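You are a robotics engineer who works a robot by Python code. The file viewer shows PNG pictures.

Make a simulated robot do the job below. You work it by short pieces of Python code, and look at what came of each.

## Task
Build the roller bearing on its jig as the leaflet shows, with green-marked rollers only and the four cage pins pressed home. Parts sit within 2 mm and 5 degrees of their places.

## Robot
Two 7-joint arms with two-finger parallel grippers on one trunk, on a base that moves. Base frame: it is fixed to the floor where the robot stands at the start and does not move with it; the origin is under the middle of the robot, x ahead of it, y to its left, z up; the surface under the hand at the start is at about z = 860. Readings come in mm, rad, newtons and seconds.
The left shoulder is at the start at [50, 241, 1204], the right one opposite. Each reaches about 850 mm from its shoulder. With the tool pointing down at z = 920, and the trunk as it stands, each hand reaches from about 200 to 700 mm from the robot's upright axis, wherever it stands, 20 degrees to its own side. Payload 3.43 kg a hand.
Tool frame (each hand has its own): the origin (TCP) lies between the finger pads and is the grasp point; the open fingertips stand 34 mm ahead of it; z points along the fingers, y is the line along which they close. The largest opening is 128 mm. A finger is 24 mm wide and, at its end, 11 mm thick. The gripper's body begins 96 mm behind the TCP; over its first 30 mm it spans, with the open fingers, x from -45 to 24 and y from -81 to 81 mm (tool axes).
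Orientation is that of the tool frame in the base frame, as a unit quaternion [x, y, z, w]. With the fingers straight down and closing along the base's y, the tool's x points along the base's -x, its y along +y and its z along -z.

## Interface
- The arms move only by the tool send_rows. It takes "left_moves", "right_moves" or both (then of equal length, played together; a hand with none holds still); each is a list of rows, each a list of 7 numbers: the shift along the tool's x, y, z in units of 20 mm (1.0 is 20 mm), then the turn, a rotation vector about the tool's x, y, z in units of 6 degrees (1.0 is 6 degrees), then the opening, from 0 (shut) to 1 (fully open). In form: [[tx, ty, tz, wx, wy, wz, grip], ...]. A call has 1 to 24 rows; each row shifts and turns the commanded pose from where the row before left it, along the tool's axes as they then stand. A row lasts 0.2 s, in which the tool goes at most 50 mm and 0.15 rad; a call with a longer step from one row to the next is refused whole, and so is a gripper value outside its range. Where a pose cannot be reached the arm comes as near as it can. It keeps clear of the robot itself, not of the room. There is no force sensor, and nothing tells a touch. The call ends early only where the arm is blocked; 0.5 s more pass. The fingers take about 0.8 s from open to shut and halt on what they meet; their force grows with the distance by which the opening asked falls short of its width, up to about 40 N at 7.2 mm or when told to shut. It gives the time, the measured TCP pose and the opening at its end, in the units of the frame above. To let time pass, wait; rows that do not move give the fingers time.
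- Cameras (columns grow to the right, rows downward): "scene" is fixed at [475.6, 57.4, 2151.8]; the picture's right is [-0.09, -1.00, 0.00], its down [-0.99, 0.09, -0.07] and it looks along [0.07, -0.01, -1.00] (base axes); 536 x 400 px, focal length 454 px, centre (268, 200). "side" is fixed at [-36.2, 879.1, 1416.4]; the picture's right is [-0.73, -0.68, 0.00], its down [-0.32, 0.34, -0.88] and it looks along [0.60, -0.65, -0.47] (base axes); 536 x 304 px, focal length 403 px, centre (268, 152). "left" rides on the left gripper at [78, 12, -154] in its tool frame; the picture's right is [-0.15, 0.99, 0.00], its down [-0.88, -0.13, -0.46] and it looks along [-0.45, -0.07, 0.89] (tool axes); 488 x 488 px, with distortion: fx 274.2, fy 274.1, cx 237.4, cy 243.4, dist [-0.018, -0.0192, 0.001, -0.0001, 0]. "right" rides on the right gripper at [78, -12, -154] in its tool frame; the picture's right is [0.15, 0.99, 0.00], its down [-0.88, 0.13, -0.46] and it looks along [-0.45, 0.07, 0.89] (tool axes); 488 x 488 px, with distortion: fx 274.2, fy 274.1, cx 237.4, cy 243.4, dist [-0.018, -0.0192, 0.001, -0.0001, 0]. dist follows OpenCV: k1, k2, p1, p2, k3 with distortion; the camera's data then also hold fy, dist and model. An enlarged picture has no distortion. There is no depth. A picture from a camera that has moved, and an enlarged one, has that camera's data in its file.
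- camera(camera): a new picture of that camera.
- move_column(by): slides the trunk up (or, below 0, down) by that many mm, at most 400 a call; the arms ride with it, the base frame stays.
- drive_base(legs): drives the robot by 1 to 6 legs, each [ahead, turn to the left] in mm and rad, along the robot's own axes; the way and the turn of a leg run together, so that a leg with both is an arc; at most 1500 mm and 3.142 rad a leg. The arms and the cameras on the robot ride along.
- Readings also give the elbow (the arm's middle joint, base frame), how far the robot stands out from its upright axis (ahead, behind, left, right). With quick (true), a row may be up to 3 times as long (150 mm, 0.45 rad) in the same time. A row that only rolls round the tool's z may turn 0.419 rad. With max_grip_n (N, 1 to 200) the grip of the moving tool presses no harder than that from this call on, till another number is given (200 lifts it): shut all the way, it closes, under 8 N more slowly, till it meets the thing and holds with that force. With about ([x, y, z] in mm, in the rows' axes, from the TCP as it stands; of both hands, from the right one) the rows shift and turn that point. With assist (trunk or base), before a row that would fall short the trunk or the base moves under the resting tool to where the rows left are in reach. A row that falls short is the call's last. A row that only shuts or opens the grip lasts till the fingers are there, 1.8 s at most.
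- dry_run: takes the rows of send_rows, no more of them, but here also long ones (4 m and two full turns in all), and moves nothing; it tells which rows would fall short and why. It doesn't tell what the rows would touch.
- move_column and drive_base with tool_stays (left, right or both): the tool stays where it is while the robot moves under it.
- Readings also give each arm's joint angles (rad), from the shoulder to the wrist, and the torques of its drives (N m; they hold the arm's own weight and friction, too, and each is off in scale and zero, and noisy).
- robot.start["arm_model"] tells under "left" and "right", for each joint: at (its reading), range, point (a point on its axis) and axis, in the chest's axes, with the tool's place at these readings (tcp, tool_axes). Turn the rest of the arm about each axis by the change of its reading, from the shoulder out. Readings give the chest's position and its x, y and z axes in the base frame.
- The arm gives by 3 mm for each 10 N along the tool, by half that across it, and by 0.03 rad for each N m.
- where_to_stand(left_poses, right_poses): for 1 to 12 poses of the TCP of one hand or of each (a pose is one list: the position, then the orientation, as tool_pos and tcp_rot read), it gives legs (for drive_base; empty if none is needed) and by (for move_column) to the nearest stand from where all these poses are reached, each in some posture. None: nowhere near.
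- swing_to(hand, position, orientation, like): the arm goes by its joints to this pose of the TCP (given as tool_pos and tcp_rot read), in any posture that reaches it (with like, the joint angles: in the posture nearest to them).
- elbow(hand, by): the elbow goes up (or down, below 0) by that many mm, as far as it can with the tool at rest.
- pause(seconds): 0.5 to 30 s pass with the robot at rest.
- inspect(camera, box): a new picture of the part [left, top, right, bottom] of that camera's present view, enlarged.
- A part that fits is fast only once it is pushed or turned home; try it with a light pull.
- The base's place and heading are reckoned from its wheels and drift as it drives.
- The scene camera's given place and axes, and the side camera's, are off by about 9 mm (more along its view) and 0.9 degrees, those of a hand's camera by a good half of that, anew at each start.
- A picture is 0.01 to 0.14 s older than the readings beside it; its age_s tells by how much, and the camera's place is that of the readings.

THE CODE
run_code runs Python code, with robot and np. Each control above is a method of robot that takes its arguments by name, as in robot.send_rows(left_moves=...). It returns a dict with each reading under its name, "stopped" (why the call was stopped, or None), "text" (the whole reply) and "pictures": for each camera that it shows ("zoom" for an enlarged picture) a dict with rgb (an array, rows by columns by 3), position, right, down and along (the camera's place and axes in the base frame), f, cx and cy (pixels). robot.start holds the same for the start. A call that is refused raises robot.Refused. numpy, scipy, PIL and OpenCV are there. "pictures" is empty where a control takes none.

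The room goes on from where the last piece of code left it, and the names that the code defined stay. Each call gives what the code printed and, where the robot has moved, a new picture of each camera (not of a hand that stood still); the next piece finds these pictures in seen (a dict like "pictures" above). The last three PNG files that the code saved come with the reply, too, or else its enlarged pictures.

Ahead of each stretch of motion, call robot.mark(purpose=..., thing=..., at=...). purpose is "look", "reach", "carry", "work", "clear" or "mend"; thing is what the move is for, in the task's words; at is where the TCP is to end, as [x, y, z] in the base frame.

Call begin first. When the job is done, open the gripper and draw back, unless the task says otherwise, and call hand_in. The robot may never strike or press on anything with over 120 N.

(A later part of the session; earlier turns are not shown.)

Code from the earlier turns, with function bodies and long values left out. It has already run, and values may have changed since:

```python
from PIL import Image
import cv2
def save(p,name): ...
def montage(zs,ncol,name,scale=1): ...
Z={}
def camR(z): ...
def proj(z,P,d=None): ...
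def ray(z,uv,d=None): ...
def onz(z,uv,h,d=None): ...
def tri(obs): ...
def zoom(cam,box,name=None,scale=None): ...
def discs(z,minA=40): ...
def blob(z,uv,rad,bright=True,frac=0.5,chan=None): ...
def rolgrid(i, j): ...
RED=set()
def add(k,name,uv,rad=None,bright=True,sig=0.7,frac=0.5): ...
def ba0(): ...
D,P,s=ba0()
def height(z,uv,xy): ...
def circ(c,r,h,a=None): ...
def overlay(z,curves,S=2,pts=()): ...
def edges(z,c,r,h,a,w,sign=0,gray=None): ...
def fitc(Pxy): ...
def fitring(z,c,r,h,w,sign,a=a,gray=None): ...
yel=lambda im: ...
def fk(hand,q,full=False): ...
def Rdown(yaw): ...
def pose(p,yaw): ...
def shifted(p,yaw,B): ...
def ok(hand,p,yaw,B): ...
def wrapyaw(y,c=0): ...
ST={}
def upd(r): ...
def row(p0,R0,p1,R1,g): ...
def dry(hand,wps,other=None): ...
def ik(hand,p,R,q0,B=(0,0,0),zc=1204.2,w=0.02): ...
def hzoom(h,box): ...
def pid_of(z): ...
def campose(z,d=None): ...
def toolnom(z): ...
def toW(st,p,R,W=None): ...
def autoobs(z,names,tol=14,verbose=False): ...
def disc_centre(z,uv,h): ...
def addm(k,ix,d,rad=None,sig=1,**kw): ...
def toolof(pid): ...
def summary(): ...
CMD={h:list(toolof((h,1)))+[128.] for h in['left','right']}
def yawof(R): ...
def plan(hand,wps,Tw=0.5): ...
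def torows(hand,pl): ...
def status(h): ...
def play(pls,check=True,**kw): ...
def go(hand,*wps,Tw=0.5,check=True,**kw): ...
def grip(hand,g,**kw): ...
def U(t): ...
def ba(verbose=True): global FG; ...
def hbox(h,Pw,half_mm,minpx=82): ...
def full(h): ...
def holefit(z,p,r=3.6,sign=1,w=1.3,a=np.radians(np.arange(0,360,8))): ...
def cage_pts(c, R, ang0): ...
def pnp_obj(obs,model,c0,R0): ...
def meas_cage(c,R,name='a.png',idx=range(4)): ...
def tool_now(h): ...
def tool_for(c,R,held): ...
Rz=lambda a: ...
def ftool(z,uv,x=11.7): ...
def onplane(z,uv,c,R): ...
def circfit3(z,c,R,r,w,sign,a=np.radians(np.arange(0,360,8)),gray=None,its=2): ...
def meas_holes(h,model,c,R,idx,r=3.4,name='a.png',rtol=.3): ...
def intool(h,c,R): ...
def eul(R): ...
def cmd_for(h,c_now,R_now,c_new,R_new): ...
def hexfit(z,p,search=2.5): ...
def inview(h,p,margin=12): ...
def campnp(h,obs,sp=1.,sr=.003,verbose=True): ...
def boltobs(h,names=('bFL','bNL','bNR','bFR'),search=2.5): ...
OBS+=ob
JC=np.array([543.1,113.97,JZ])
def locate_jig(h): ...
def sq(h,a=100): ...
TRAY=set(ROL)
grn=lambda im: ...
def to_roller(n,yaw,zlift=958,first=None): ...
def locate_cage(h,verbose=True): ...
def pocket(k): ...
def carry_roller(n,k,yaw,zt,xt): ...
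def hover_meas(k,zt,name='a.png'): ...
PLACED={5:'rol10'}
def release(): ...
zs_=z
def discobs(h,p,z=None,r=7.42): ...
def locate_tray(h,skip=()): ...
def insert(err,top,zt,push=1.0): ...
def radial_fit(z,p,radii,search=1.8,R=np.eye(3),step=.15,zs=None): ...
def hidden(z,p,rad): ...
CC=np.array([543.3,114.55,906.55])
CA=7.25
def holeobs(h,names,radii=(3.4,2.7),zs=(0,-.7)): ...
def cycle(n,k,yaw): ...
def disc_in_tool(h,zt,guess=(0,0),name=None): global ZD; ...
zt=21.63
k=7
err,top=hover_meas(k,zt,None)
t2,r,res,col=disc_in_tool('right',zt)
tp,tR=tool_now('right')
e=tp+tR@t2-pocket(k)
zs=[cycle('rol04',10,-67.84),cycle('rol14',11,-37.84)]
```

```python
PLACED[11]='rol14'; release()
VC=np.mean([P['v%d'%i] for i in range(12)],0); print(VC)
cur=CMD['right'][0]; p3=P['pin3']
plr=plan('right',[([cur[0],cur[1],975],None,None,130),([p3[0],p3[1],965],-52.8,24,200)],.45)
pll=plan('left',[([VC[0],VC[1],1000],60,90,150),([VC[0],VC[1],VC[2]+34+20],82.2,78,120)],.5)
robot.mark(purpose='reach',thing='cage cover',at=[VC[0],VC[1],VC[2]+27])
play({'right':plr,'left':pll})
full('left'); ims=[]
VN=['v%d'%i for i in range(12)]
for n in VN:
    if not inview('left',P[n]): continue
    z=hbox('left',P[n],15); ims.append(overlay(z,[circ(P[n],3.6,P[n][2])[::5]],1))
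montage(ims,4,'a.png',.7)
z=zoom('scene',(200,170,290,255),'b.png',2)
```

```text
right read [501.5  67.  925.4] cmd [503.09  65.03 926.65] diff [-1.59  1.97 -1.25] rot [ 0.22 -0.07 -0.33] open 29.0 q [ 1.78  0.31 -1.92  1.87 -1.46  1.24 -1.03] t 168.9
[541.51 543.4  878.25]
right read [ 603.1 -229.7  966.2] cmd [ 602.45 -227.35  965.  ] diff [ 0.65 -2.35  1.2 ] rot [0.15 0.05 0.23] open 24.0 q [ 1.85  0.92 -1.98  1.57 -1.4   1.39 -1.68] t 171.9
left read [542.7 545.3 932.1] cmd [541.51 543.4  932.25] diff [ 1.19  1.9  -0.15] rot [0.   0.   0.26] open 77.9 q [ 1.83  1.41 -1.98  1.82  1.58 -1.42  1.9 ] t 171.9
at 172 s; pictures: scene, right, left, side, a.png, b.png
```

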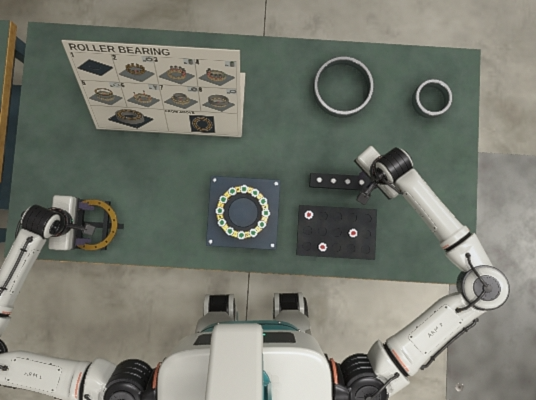

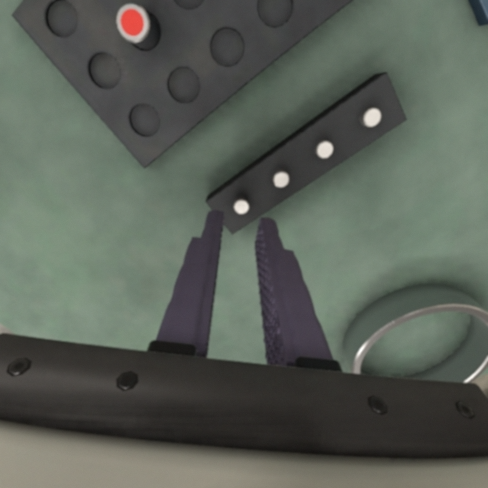

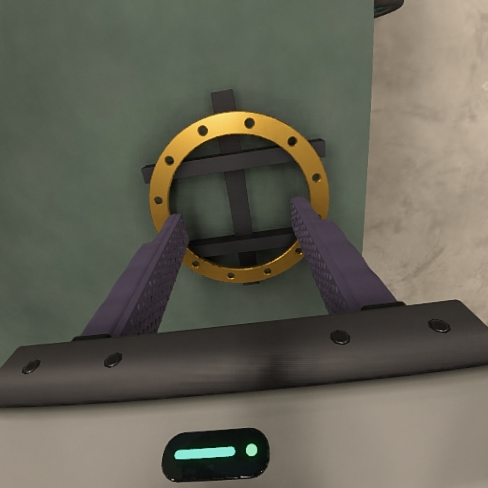

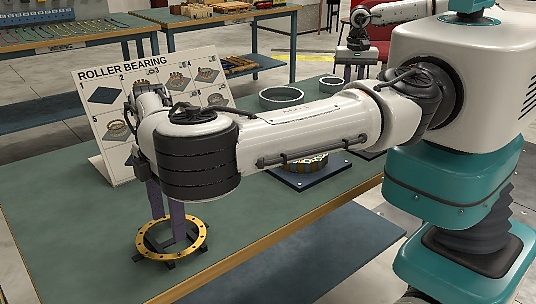

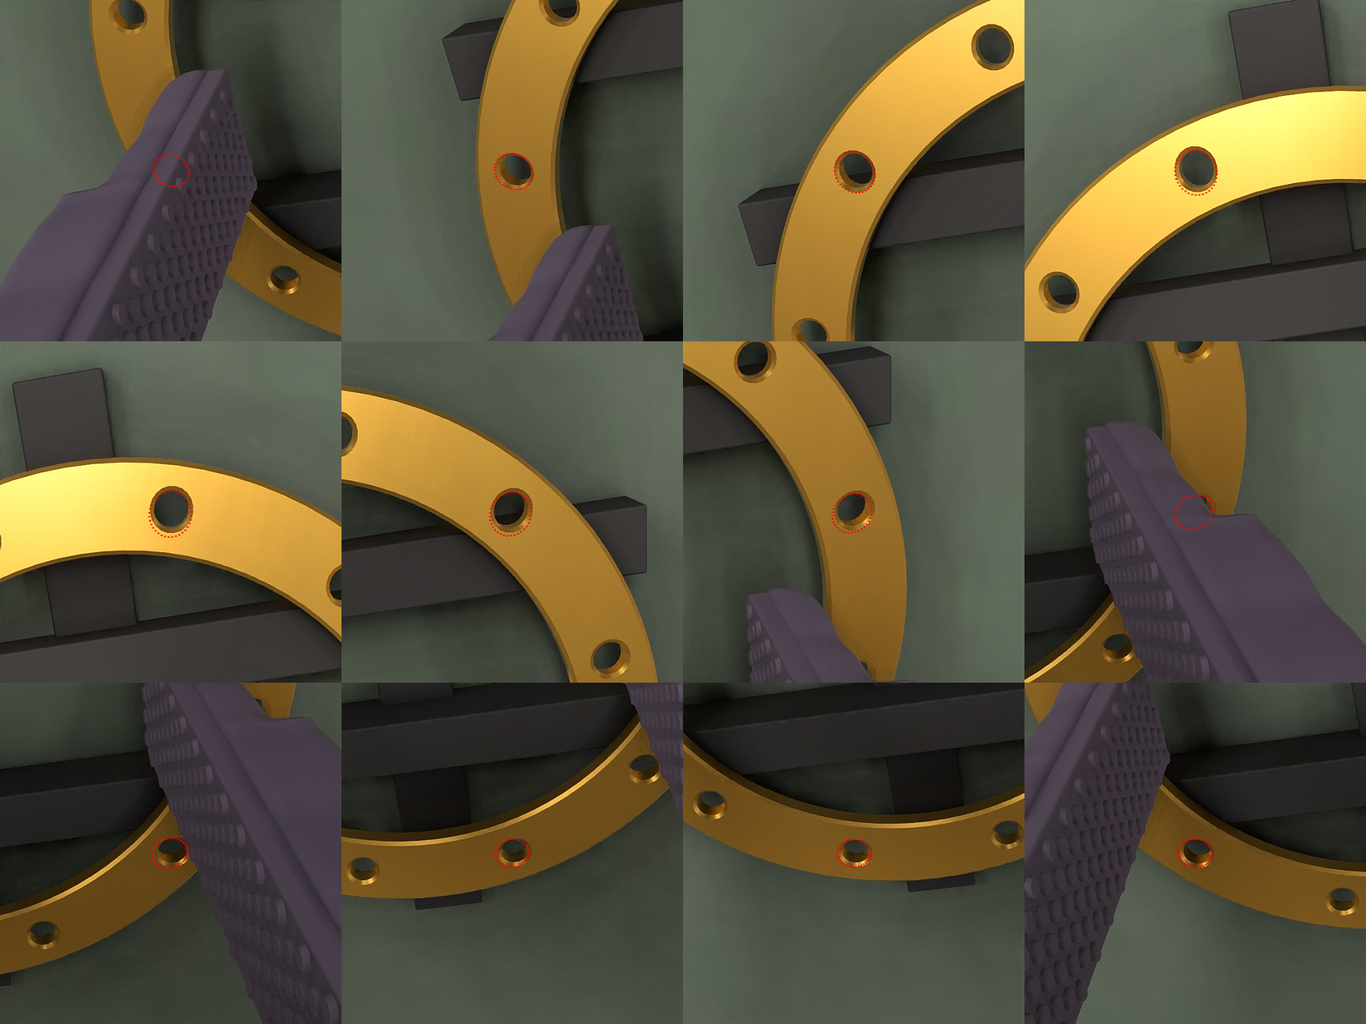

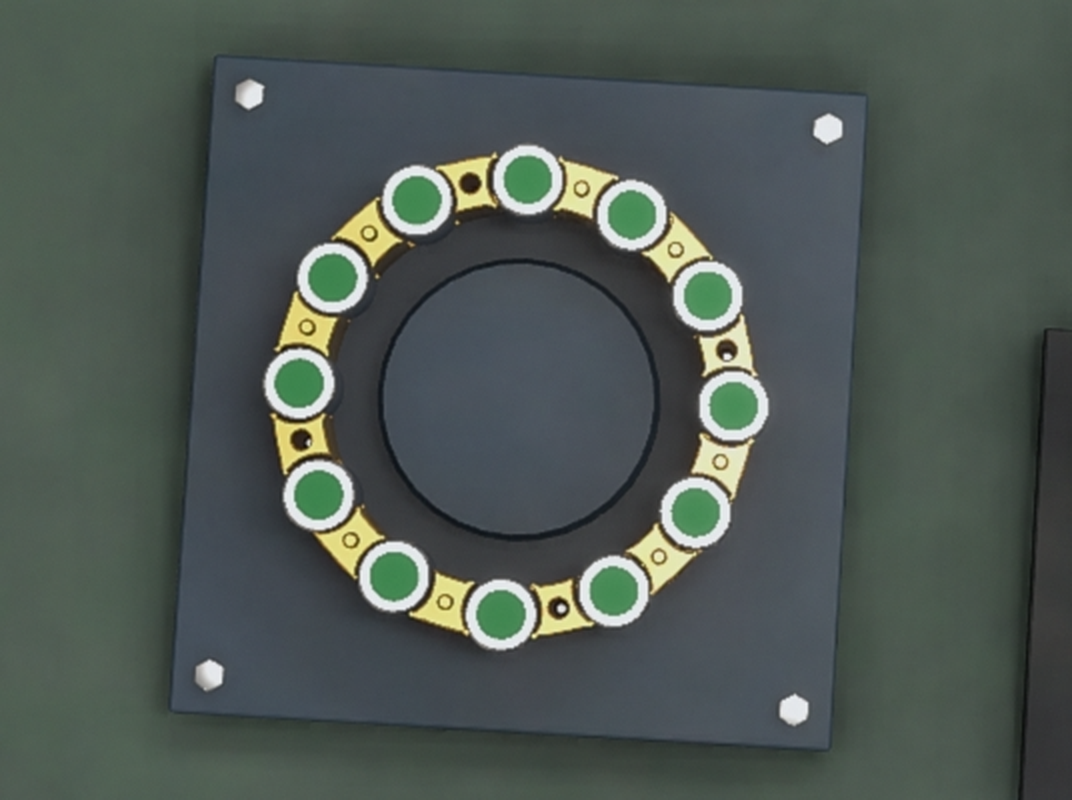

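```python
zsc=zoom('scene',(200,178,289,245))
pts=[]
for i in range(12):
    p=CC+63.94*U(CA+30*i)
    if i%3==0: q,s=radial_fit(zsc,p,[3.3],search=1.5)
    else: q,s=radial_fit(zsc,p+[0,0,3.7],[2.1],search=1.5)
    pts.append(q); print(i,(q-p)[:2],round(s,1),end=' | ')
pts=np.array(pts); cm=pts.mean(0); print('\ncage',cm,np.mean([(np.degrees(np.arctan2(*(q-cm)[1::-1]))-30*i+180)%360-180 for i,q in enumerate(pts)]))
for n in ['bFL','bFR','bNL','bNR']:
    u,A=blob(zsc,proj(zsc,P[n])[0],11,True,.35); print(n,onz(zsc,u,P[n][2])[0]-P[n],end=' ')
print()
print([round(float(np.linalg.norm((onz(zsc,d[1],906.3)[0]-cm)[:2])),2) for d in discs(zsc,300)])
ob=holeobs('left',VN,radii=(3.6,2.8),zs=(0,-.8))
for o in ob: print(o[1],onz(o[0],o[2],P[o[1]][2])[0][:2]-P[o[1]][:2],end=' ')
z=ob[3][0]; p=onz(z,ob[3][2],VC[2])[0]; print(circfit3(z,p,np.eye(3),3.6,.5,1)[:3])
OBS+=ob; ba()
VC=np.mean([P['v%d'%i] for i in range(12)],0); tp,tR=tool_now('left'); print('cover',VC,'in tool',tR.T@(VC-tp),tp-CMD['left'][0]); summary()
```

```text
0 [-0.05  0.3 ] 6.5 | 1 [-0.84 -0.29] 5.1 | 2 [-0.77 -0.6 ] 4.9 | 3 [-0.45 -0.12] 6.0 | 4 [-0.75 -0.88] 5.0 | 5 [-0.6  -1.06] 5.0 | 6 [-0.13 -0.46] 6.6 | 7 [-0.43 -0.91] 4.8 | 8 [-0.34 -0.75] 4.9 | 9 [ 0.15 -0.17] 6.2 | 10 [-0.47  0.12] 5.0 | 11 [-0.6  -0.02] 5.0 | 
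cage [542.86 114.15 909.02] 7.573017388965186
bFL [0.   0.01 0.  ] bFR [-0.1   0.22 -0.  ] bNL [-0.06 -0.13 -0.  ] bNR [ 2.49 -0.49  0.  ] 
[64.31, 65.0, 63.77, 64.48, 64.17, 63.82, 64.49, 64.66, 63.33, 63.7, 64.4, 64.35]
v1 [-0.18  0.08] v2 [-0.04 -0.16] v3 [-0.18 -0.51] v4 [-0.36 -0.69] v5 [-0.28 -0.61] v6 [-0.53 -0.39] v9 [-0.64  0.05] v10 [-0.36  0.12] v11 [-0.25  0.18] (array([516.47, 483.92, 878.25]), np.float64(3.6784407814654294), np.float64(0.012530450377203461))
rms 0.37 []
left [  77.27   12.19 -153.95] [-0.2  -0.19  0.03]
right [  81.52  -13.4  -143.29] [-0.72 -0.17 -0.3 ]
W {0: array([0.86, 3.51, 0.04, 0.13]), 1: array([0., 0., 0., 0.])} FG [11.7   0.69 33.84]
('left', 0) tool [ 373.3    -5.41 1195.44] minus reading [0.74 0.09 0.34] [-0.01 -0.01  0.06]
('right', 0) tool [ 371.92 -302.82 1116.45] minus reading [-0.71 -0.11 -0.18] [-0.04 -0.05  0.02]
('right', 1) tool [ 472.48 -203.82 1116.58] minus reading [-0.52 -0.14 -0.39] [ 0.03  0.   -0.02]
('left', 1) tool [ 491.24   93.12 1195.61] minus reading [-0.07 -0.32  0.35] [0.01 0.01 0.03]
('right', 3) tool [ 597.24 -331.2  1030.2 ] minus reading [ 0.44  0.36 -0.18] [-0.01  0.02 -0.05]
('left', 3) tool [ 520.9   503.27 1169.81] minus reading [ 0.48 -0.35  0.56] [-0.11 -0.07  0.03]
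('right', 4) tool [ 612.94 -336.71  909.69] minus reading [0.14 0.47 0.41] [-0.   -0.01  0.03]
('right', 8) tool [592.03 153.3  946.48] minus reading [-0.89  0.18 -0.28] [0.   0.02 0.06]
('right', 12) tool [543.13 115.45 928.7 ] minus reading [ 0.09 -0.38 -0.24] [-0.05 -0.01  0.04]
('left', 76) tool [542.61 545.04 930.6 ] minus reading [ 0.21  0.19 -0.44] [-0.01  0.02 -0.12]
cover [541.31 543.25 878.19] in tool [ 1.92  1.05 52.41] [ 1.1   1.64 -1.65]
jig [542.97 113.8  876.86] 7.350237174221127 7.161345194550265 63.92053059110444 bolts [543.14 113.98 875.6 ] 7.147712714495734
cage [ 586.72 -395.1   892.8 ] 35.174465565995646 35.20116218680778 63.92779912874292
cover [541.31 543.25 878.19] 7.1890997499462275 rol00 [434.72 -58.83 893.19] pin0 [ 618.75 -108.36  887.69]
at 172 s; pictures: 876_zoom.png, 877_zoom.png, 878_zoom.png
```

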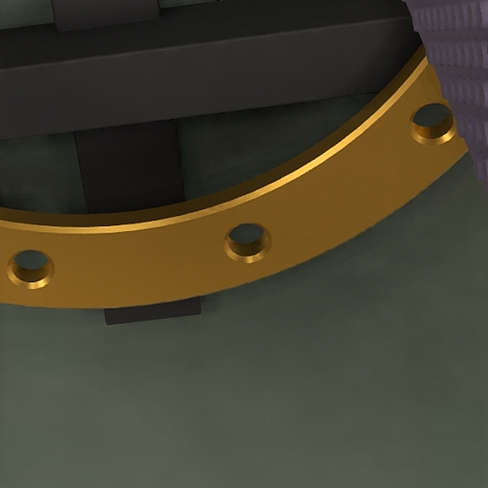

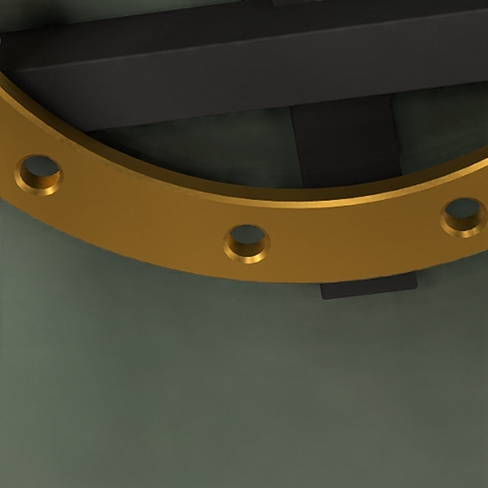

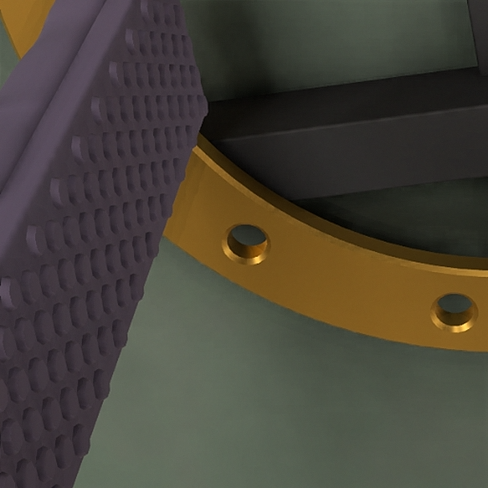

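```python
CC=np.array([543.15,114.4,906.35]); CA=7.5
for i in range(4): P['k%d'%i]=CC+63.94*U(CA+90*i)
cur=CMD['left'][0]; d=VC+[0,0,27.0]-tp
go('left',(cur+[d[0],d[1],-12],None,80,60),(cur+d+[0,0,.6],None,None,35),Tw=.4)
full('left'); ob=holeobs('left',VN,radii=(3.68,2.88),zs=(0,-.8)); campnp('left',ob); tp,tR=tool_now('left'); print('in tool',tR.T@(VC-tp),np.degrees(tR[:2,2]))
z=zoom('side',(128,215,217,266),'b.png',2)
```

```text
left read [540.  542.9 908.3] cmd [540.2  541.61 907.44] diff [-0.2   1.29  0.86] rot [0.  0.  0.1] open 80.1 q [ 1.78  1.4  -1.99  1.82  1.55 -1.35  1.91] t 173.5
pnp n=10 shift [ 0.16  0.34 -0.32] [ 0.07 -0.03  0.14] res 1.63 tool-cmd [-0.08  1.16  0.42]
in tool [-0.61 -1.16 29.66] [-0.08  0.05]
at 174 s; pictures: scene, left, side, b.png
```

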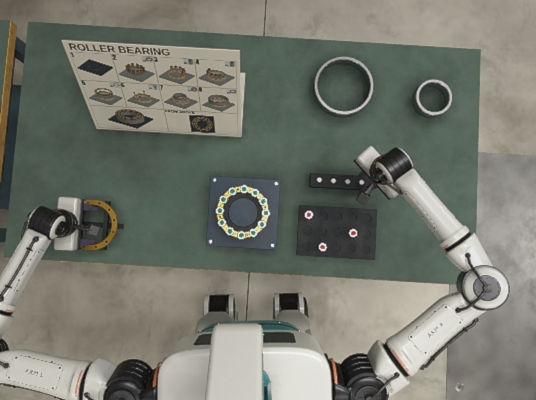

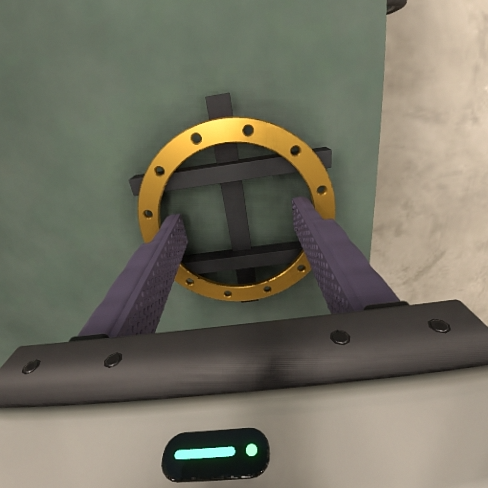

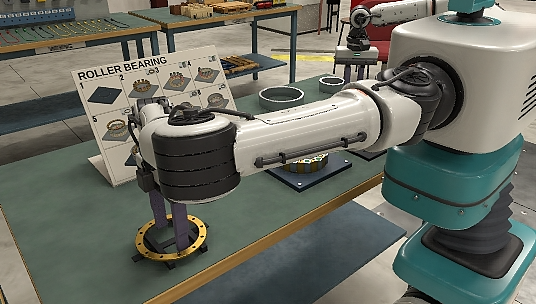

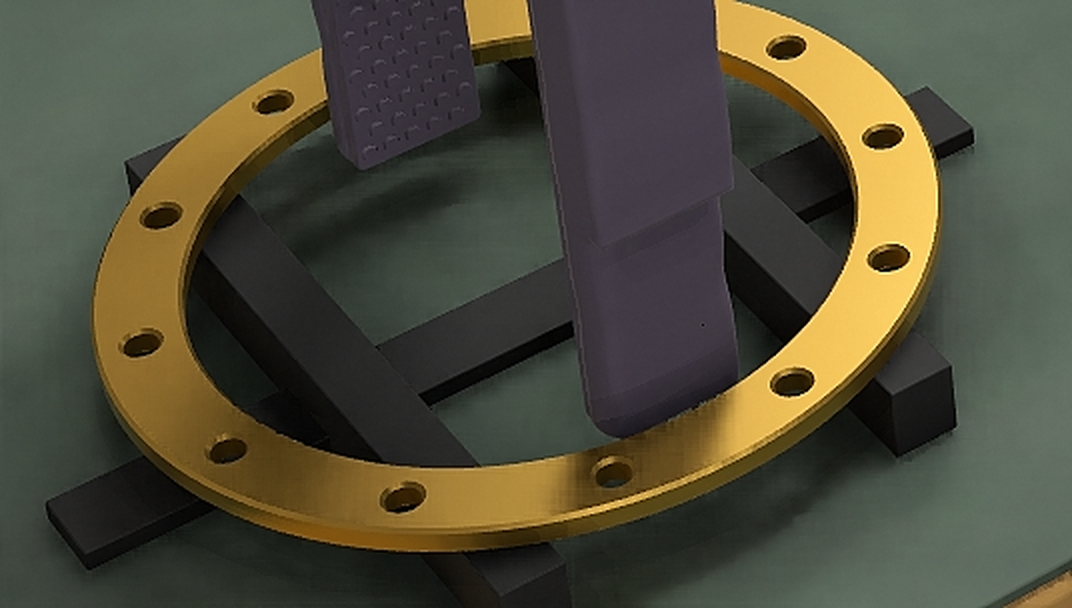

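```python
tp,tR=tool_now('left')
for sy in(-1,1):
    z=hbox('left',tp+tR@[11.7,sy*46,24],15); im=z['rgb'].astype(int); m=((im[...,2]>im[...,1]+3)&(im[...,0]>im[...,1])).astype(np.uint8)
    cs,_=cv2.findContours(m,cv2.RETR_EXTERNAL,cv2.CHAIN_APPROX_NONE); cn=max(cs,key=len)[:,0,:]+.5
    T=ftool(z,cn); T=T[(T[:,1]*sy>44)&(T[:,2]>5)&(T[:,1]*sy<53)]
    print(sy,[(zz,round(float((T[np.abs(T[:,2]-zz)<.4,1]*sy).max()-40),1)) for zz in (33,32,31,30,29,28,27,26,25,24,22,20,15,10) if (np.abs(T[:,2]-zz)<.4).any()])
    Z['f%d'%sy]=z
montage([Z['f-1'],Z['f1']],2,'a.png',1.4)
```

```text
-1 [(33, 9.4), (32, 9.9), (31, 10.2), (30, 10.4), (29, 10.5), (28, 10.5), (27, 10.6), (26, 10.6), (25, 10.6), (24, 10.6), (22, 10.6), (20, 10.6), (15, 10.4), (10, 9.8)]
1 [(33, 8.6), (32, 9.3), (31, 9.9), (30, 10.2), (29, 10.3), (28, 10.5), (27, 10.7), (26, 10.8), (25, 10.7), (24, 10.8), (22, 10.9), (20, 10.9), (15, 10.7), (10, 10.4)]
at 174 s; pictures: a.png
```

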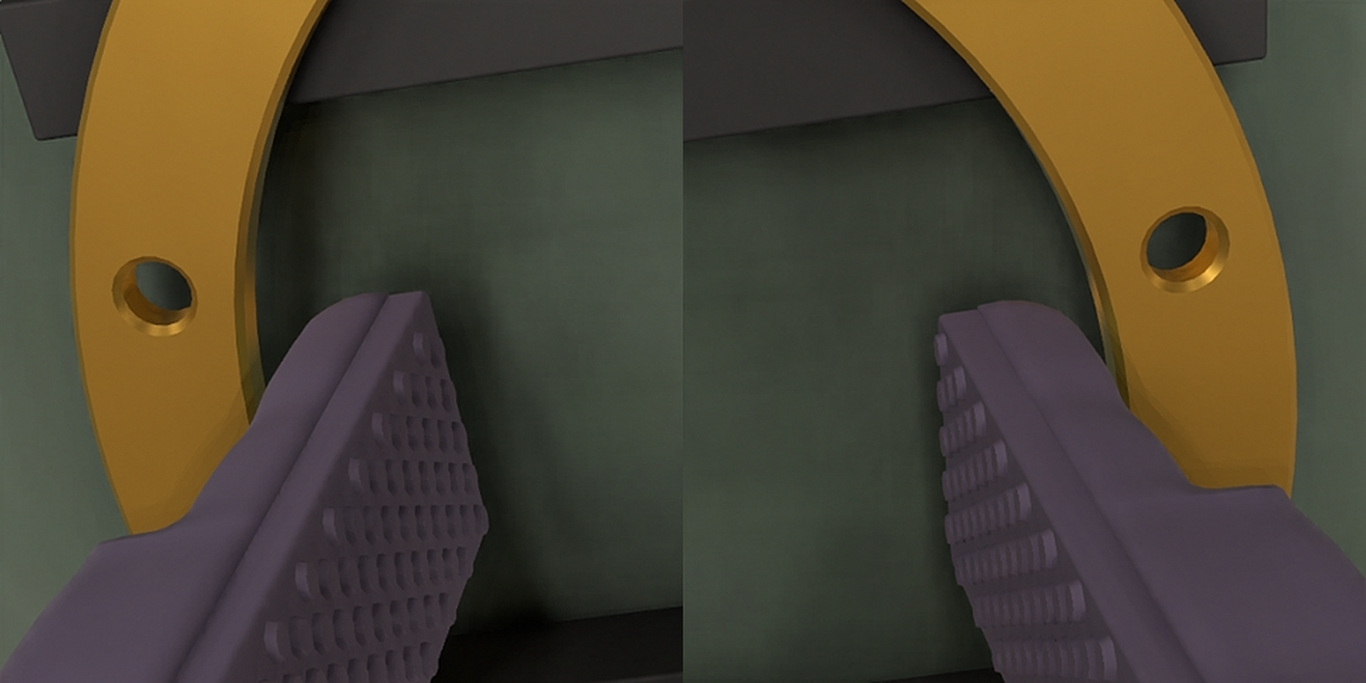

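```python
cur=CMD['left'][0]
go('left',(cur+tR@[-.4,-1.0,2.9],None,None,20),Tw=.2)
full('left'); ob=holeobs('left',VN,radii=(3.68,2.88),zs=(0,-.8)); campnp('left',ob); tp,tR=tool_now('left'); m=tR.T@(VC-tp); print('in tool',m,np.degrees(tR[:2,2]))
assert 25.5<m[2]<28
grip('left',128)
COV=np.array([63.93*U(30*i) for i in range(12)])
def meas_cover(h,c,R,name='a.png',search=2.4):
    obs=[];ims=[]
    for i in range(12):
        p=c+R@COV[i]
        if not inview(h,p): continue
        z=hbox(h,p,15)
        if hidden(z,p,4.5): continue
        q,s=radial_fit(z,p,[3.68,2.88],search=search,R=R,zs=[0,-.8])
        if s>3.6: obs.append((z,i,proj(z,q)[0])); ims.append(overlay(z,[q+np.array([R@(3.68*U(t)) for t in range(0,360,10)])],1)[122:366,122:366])
    if name: montage(ims,5,name)
    c,R,e=pnp_obj(obs,COV,c,R); print('cover n',len(obs),c,eul(R),round(e,2)); return c,R
full('left'); c,R=meas_cover('left',VC,Rz(7.19)); HELD=intool('left',c,R); print(HELD[0])
```

```text
left read [541.2 543.8 905.7] cmd [541.24 541.88 904.54] diff [-0.04  1.92  1.16] rot [-0.15  0.17  0.26] open 80.1 q [ 1.77  1.39 -2.    1.81  1.55 -1.35  1.9 ] t 174.2
pnp n=10 shift [ 0.36 -0.28  0.23] [0.1  0.02 0.02] res 1.65 tool-cmd [0.81 1.6  0.66]
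in tool [ 0.33  0.68 27.01] [-0.06  0.02]
left read [541.1 543.8 905.8] cmd [541.24 541.88 904.54] diff [-0.14  1.92  1.26] rot [-0.08  0.09  0.1 ] open 90.8 q [ 1.77  1.39 -2.    1.81  1.55 -1.35  1.9 ] t 179.4
cover n 10 [541.46 543.02 877.97] [-0.08  0.05  7.17] 0.62
[ 0.4   0.11 26.96]
at 180 s; pictures: scene, left, side, a.png
```

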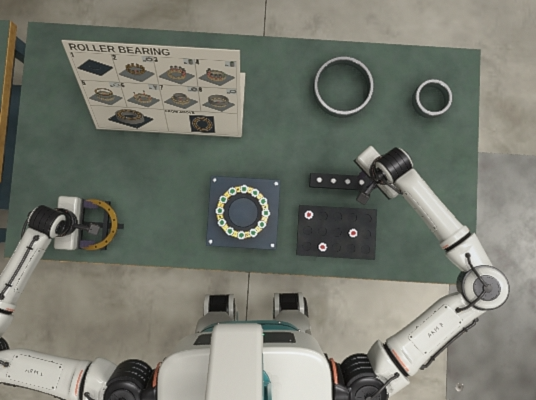

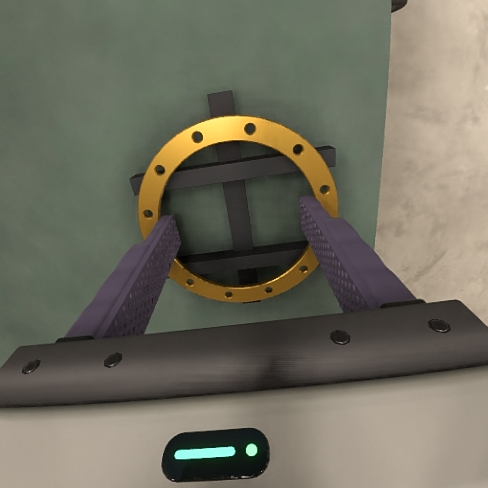

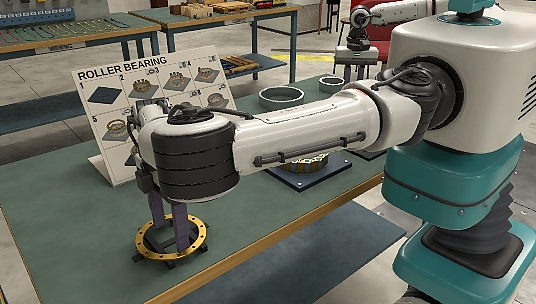

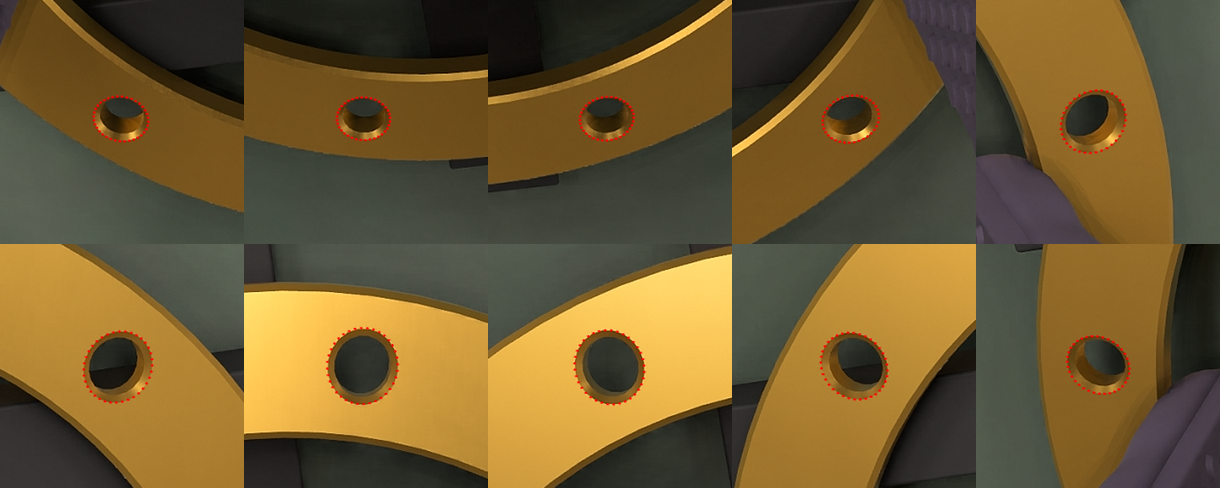

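```python
robot.mark(purpose='carry',thing='cage cover',at=[CC[0],CC[1],CC[2]+34])
cur=CMD['left'][0]
go('left',(cur+[0,0,8],None,None,30),(cur+[0,-12,28],None,None,60),Tw=.5)
full('left'); tp,tR=tool_now('left'); c,R=meas_cover('left',tp+tR@HELD[0],tR@HELD[1],None); H2=intool('left',c,R); print(H2[0],eul(H2[1]@HELD[1].T))
```

```text
left read [538.8 530.4 931.8] cmd [541.24 529.88 932.54] diff [-2.44  0.52 -0.74] rot [-0.08  0.09  0.26] open 90.8 q [ 1.81  1.4  -1.95  1.85  1.57 -1.42  1.94] t 181.9
cover n 9 [539.62 529.4  904.91] [-0.11  0.12  7.09] 0.38
[ 0.4   0.01 27.  ] [-0.01  0.01 -0.  ]
at 183 s; pictures: scene, left, side, 940_zoom.png, 941_zoom.png, 942_zoom.png
```

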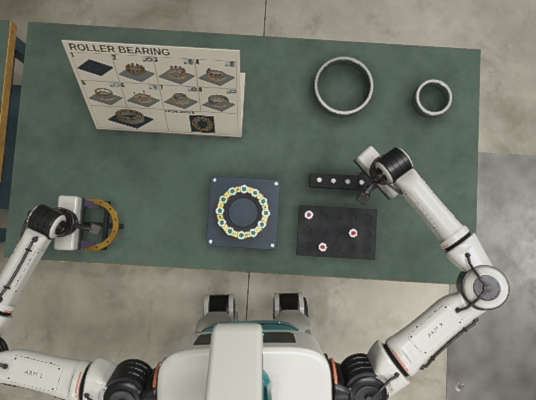

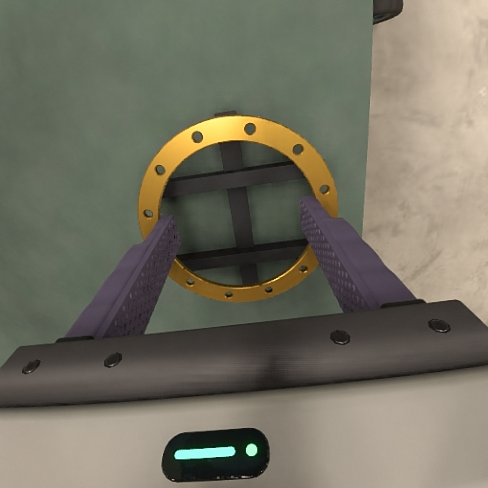

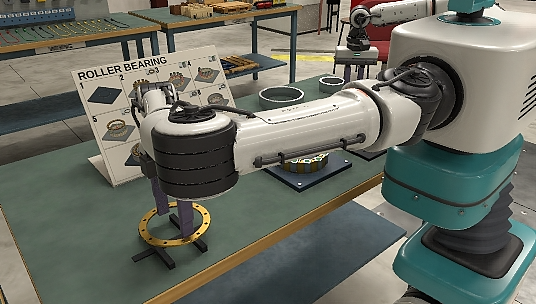

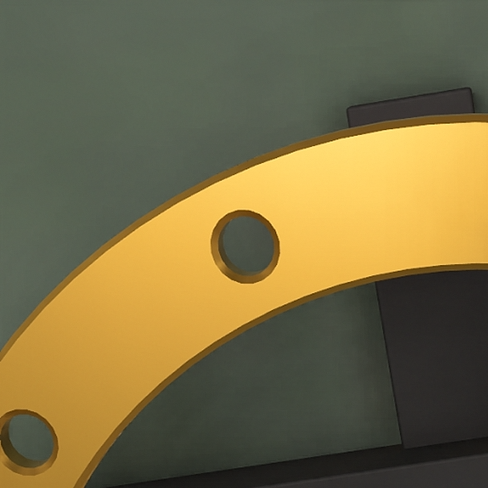

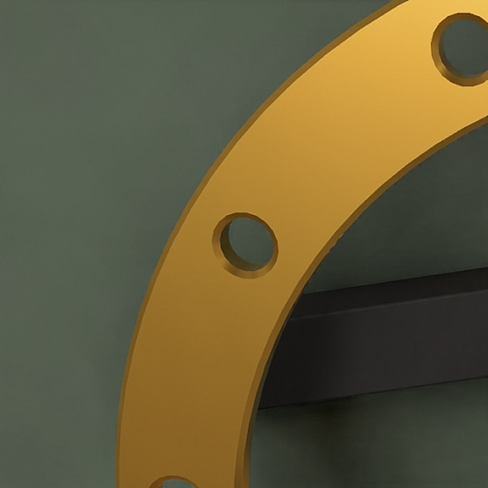

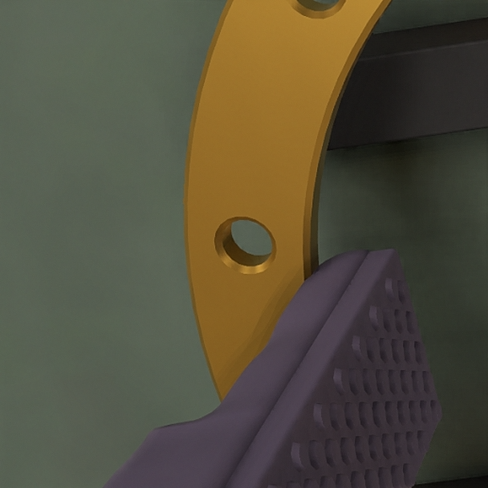

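```python
HELD=H2
p1,R1=tool_for(np.array([CC[0],CC[1],931.]),Rz(CA),HELD)
R1=R1; 
go('left',([541,400,p1[2]],None,None,120),(p1+[0,8,0],R1,None,130),(p1-[0,0,3],None,None,50),(p1-[0,0,11],None,None,25),Tw=.6)
full('left'); bo=boltobs('left',search=3.5); campnp('left',bo); tp,tR=tool_now('left'); c,R=meas_cover('left',tp+tR@HELD[0],tR@HELD[1]); H2=intool('left',c,R); print(H2[0],eul(H2[1]@HELD[1].T))
z=hbox('left',CC,90); Image.fromarray(z['rgb']).resize((976,976),Image.LANCZOS).save('b.png')
z=zoom('side',(255,125,344,176),'c.png',2)
```

```text
left read [544.3 117.1 947.2] cmd [543.24 114.79 947.  ] diff [1.06 2.31 0.2 ] rot [0.16 0.24 0.03] open 91.0 q [ 1.76  0.25 -1.85  1.68  1.74 -1.33  2.88] t 189.6
bolt bad bNL 1.2 0.24 -0.26
bolt bad bFR 7.5 0.01 -0.3
pnp n=2 shift [ 0.06  0.66 -1.3 ] [0.03 0.01 0.04] res 0.13 tool-cmd [ 0.99  1.68 -1.08]
cover n 10 [544.01 116.07 918.94] [0.2  0.33 7.74] 0.4
[ 0.49 -0.02 26.97] [-0.04  0.01 -0.07]
at 195 s; pictures: scene, left, side, a.png, b.png, c.png
```

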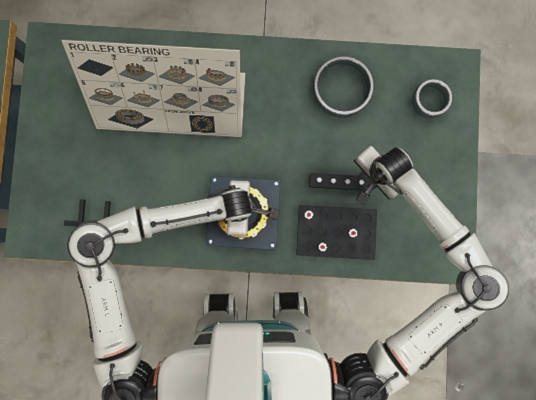

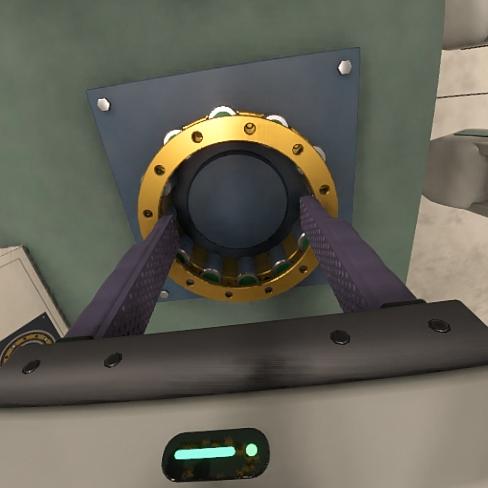

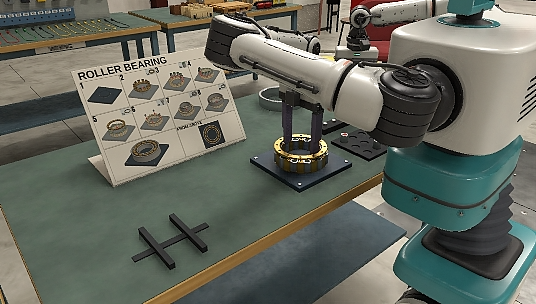

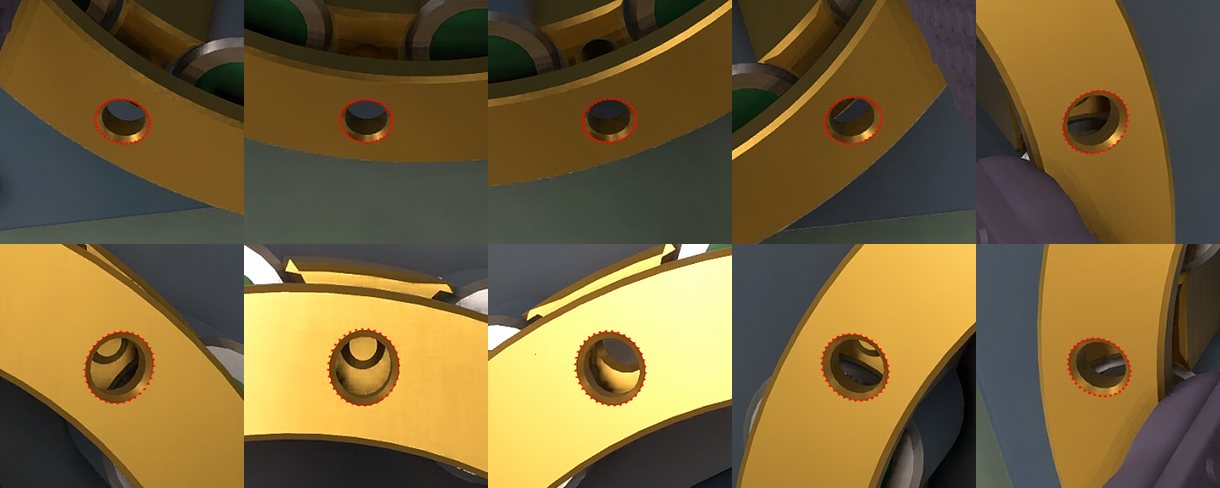

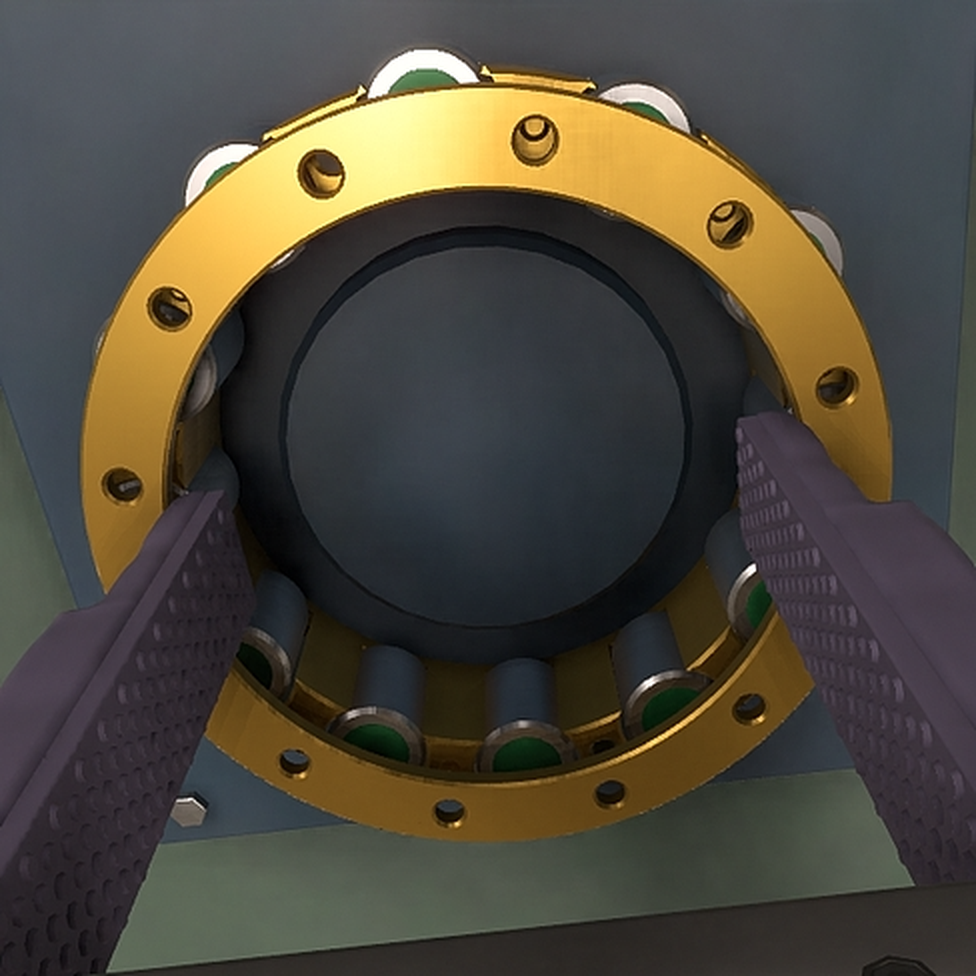

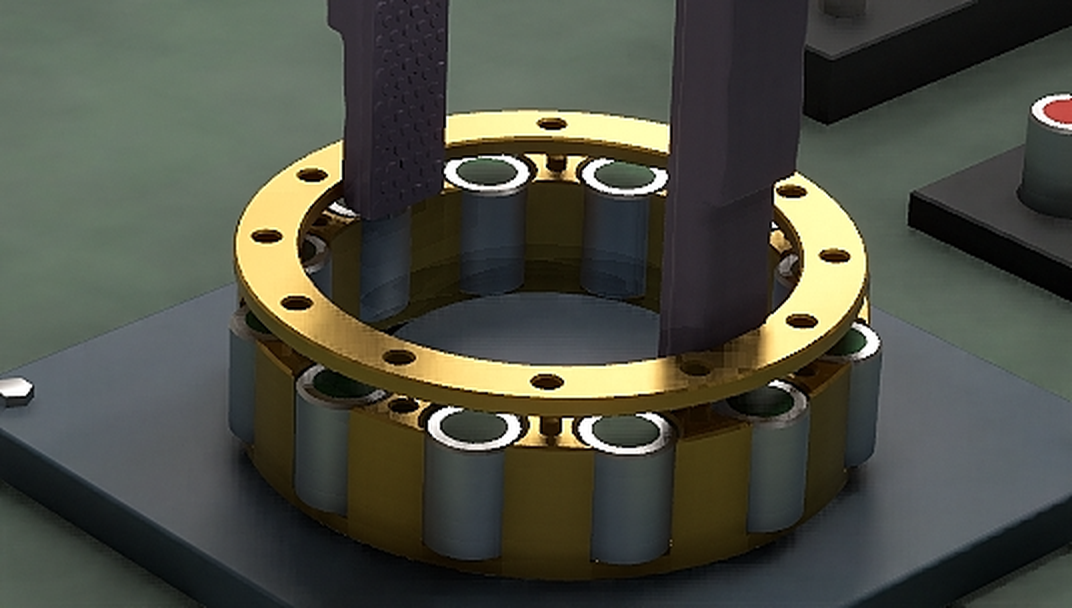

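```python
def boltobs(h,names=('bFL','bNL','bNR','bFR'),search=2.5):
    out=[]
    for n in names:
        if not inview(h,P[n]): continue
        z=hbox(h,P[n],15); uv,sc,res,dr=hexfit(z,P[n],search)
        if sc>3.5 and res<.12 and abs(dr)<.42: out.append((z,n,uv,1.0))
    return out
bo=boltobs('left',search=3.5); campnp('left',bo); print([o[1] for o in bo])
tp,tR=tool_now('left'); c,R=meas_cover('left',tp+tR@HELD[0],tR@HELD[1],None)
# stud height from the side view of the bare cage
print('stud top z',[round(height(zs_,np.array(uv)/2+.25,CC+63.94*U(CA+a)),1) for uv,a in [((548,414),120),((557.5,151.5),300)]])
ims=[]
for i in (7,8,10):
    p=CC+63.94*U(CA+30*i)+[0,0,4.7]; z=hbox('left',p,15); ims.append(overlay(z,[circ(p,1.5,p[2])[::6]],3)[500:964,500:964])
montage(ims,3,'a.png')
zz=hbox('left',JC+[0,0,12],50); print(circfit3(zz,np.array([543.1,114,884.5]),np.eye(3),41,1.5,-1)[:3])
```

```text
pnp n=3 shift [-0.27  0.5  -1.35] [ 0.04 -0.04 -0.02] res 0.88 tool-cmd [ 0.86  1.54 -1.1 ]
['bFL', 'bNR', 'bFR']
cover n 10 [543.91 115.89 918.92] [0.22 0.29 7.72] 0.71
stud top z [np.float64(910.6), np.float64(910.7)]
(array([543.32, 114.19, 884.5 ]), np.float64(40.51005760041935), np.float64(0.04341433418075269))
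at 199 s; pictures: a.png
```

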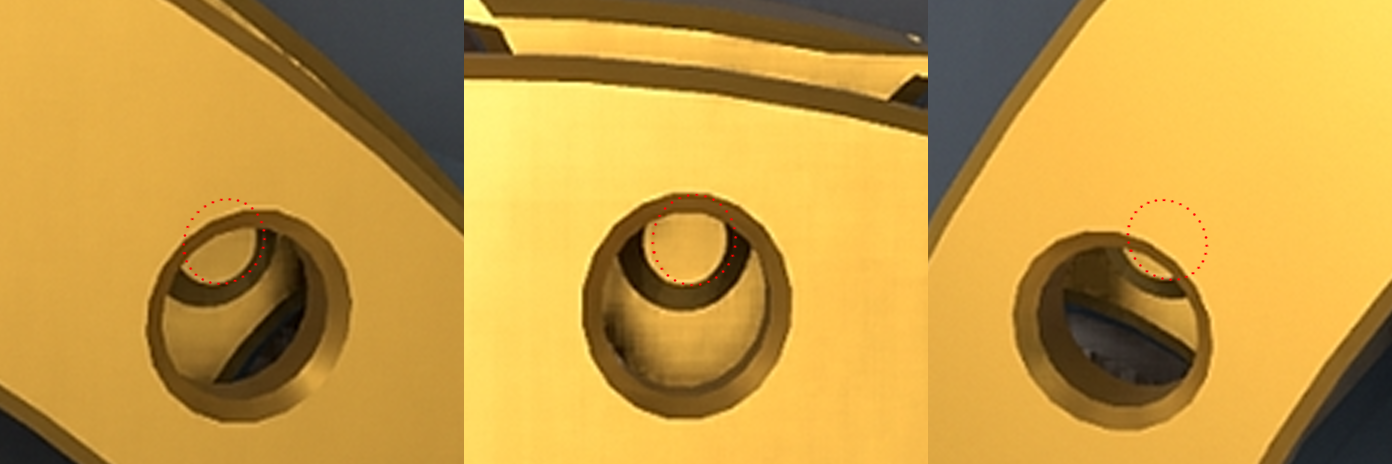

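```python
CC[:2]=[543.3,114.4]; CA=7.6
for i in range(4): P['k%d'%i]=CC+63.94*U(CA+90*i)
p1,R1=cmd_for('left',c,R,np.array([CC[0],CC[1],915.9]),Rz(CA))
go('left',(p1,R1,None,10),Tw=.3)
def cover_now():
    full('left'); bo=boltobs('left',search=3.5); campnp('left',bo); tp,tR=tool_now('left'); return meas_cover('left',tp+tR@HELD[0],tR@HELD[1],None)
c,R=cover_now(); print(c-CC)
```

```text
left read [543.6 116.  942. ] cmd [542.47 113.38 943.98] diff [ 1.13  2.62 -1.98] rot [ 0.14 -0.08  0.15] open 91.1 q [ 1.76  0.25 -1.85  1.69  1.73 -1.32  2.89] t 202.5
pnp n=3 shift [-0.19  0.25 -0.1 ] [ 0.11 -0.14  0.07] res 1.0 tool-cmd [ 0.79  2.95 -1.54]
cover n 10 [543.34 115.84 915.48] [ 0.11 -0.27  7.74] 0.69
[0.04 1.44 9.13]
at 206 s; pictures: scene, left, side, 1002_zoom.png, 1003_zoom.png, 1004_zoom.png
```

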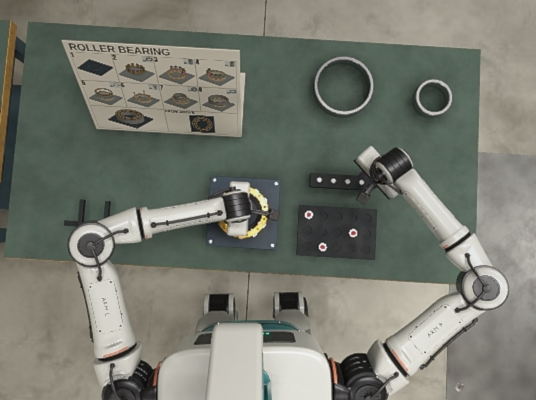

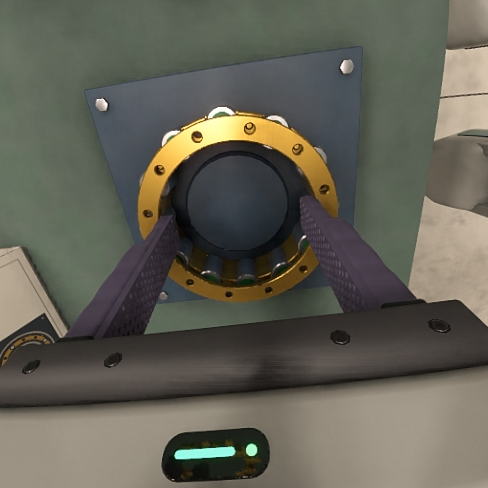

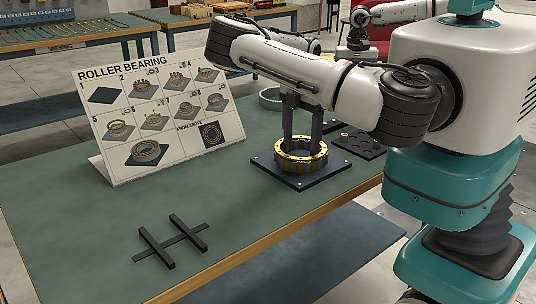

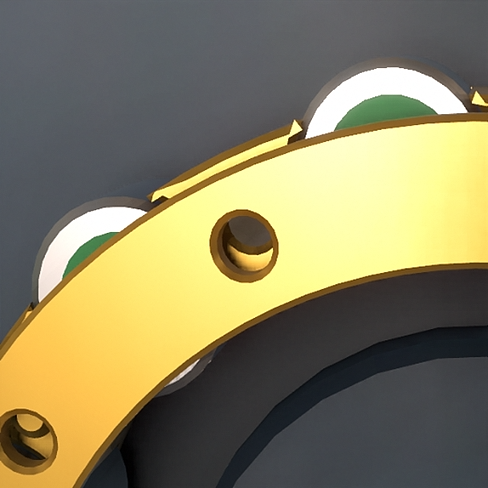

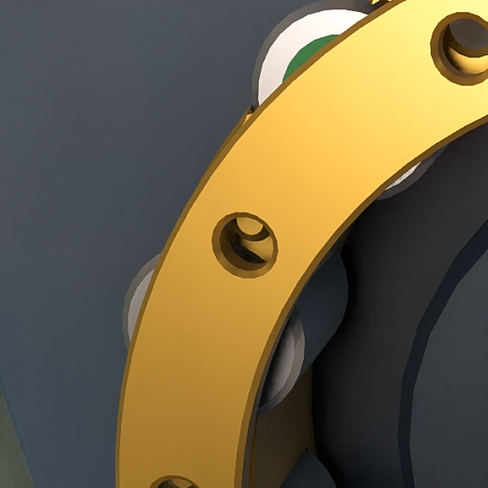

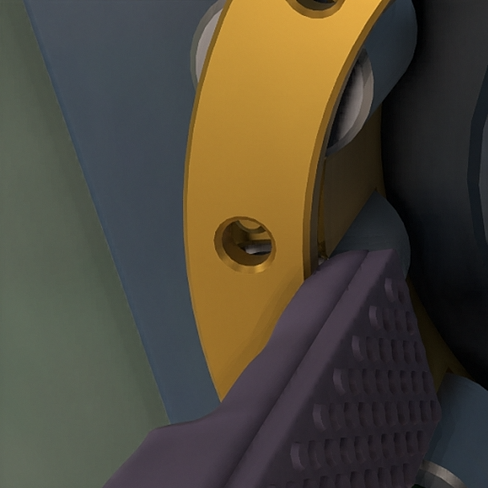

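```python
cur=CMD['left'][0]
go('left',(cur+[0,-1.3,0],None,None,8),(cur+[0,-1.3,-3.2],None,None,8),Tw=.25)
c,R=cover_now(); print(c-CC,intool('left',c,R)[0],ST['left']['tau'])
z=zoom('side',(255,125,344,176),'c.png',2)
```

```text
left read [543.  113.8 942.1] cmd [542.47 112.08 940.78] diff [0.53 1.72 1.32] rot [-0.    0.25 -0.1 ] open 91.1 q [ 1.76  0.25 -1.87  1.68  1.74 -1.3   2.88] t 209.8
pnp n=3 shift [ 0.11  0.63 -0.13] [-0.05 -0.07 -0.03] res 1.66 tool-cmd [0.7  2.12 0.35]
cover n 10 [543.11 113.65 914.12] [-0.04  0.04  7.5 ] 0.3
[-0.19 -0.75  7.77] [ 0.54 -0.05 27.01] [10.7   1.01  5.23 -1.53  0.37  0.19  0.17]
at 213 s; pictures: scene, side, c.png
```

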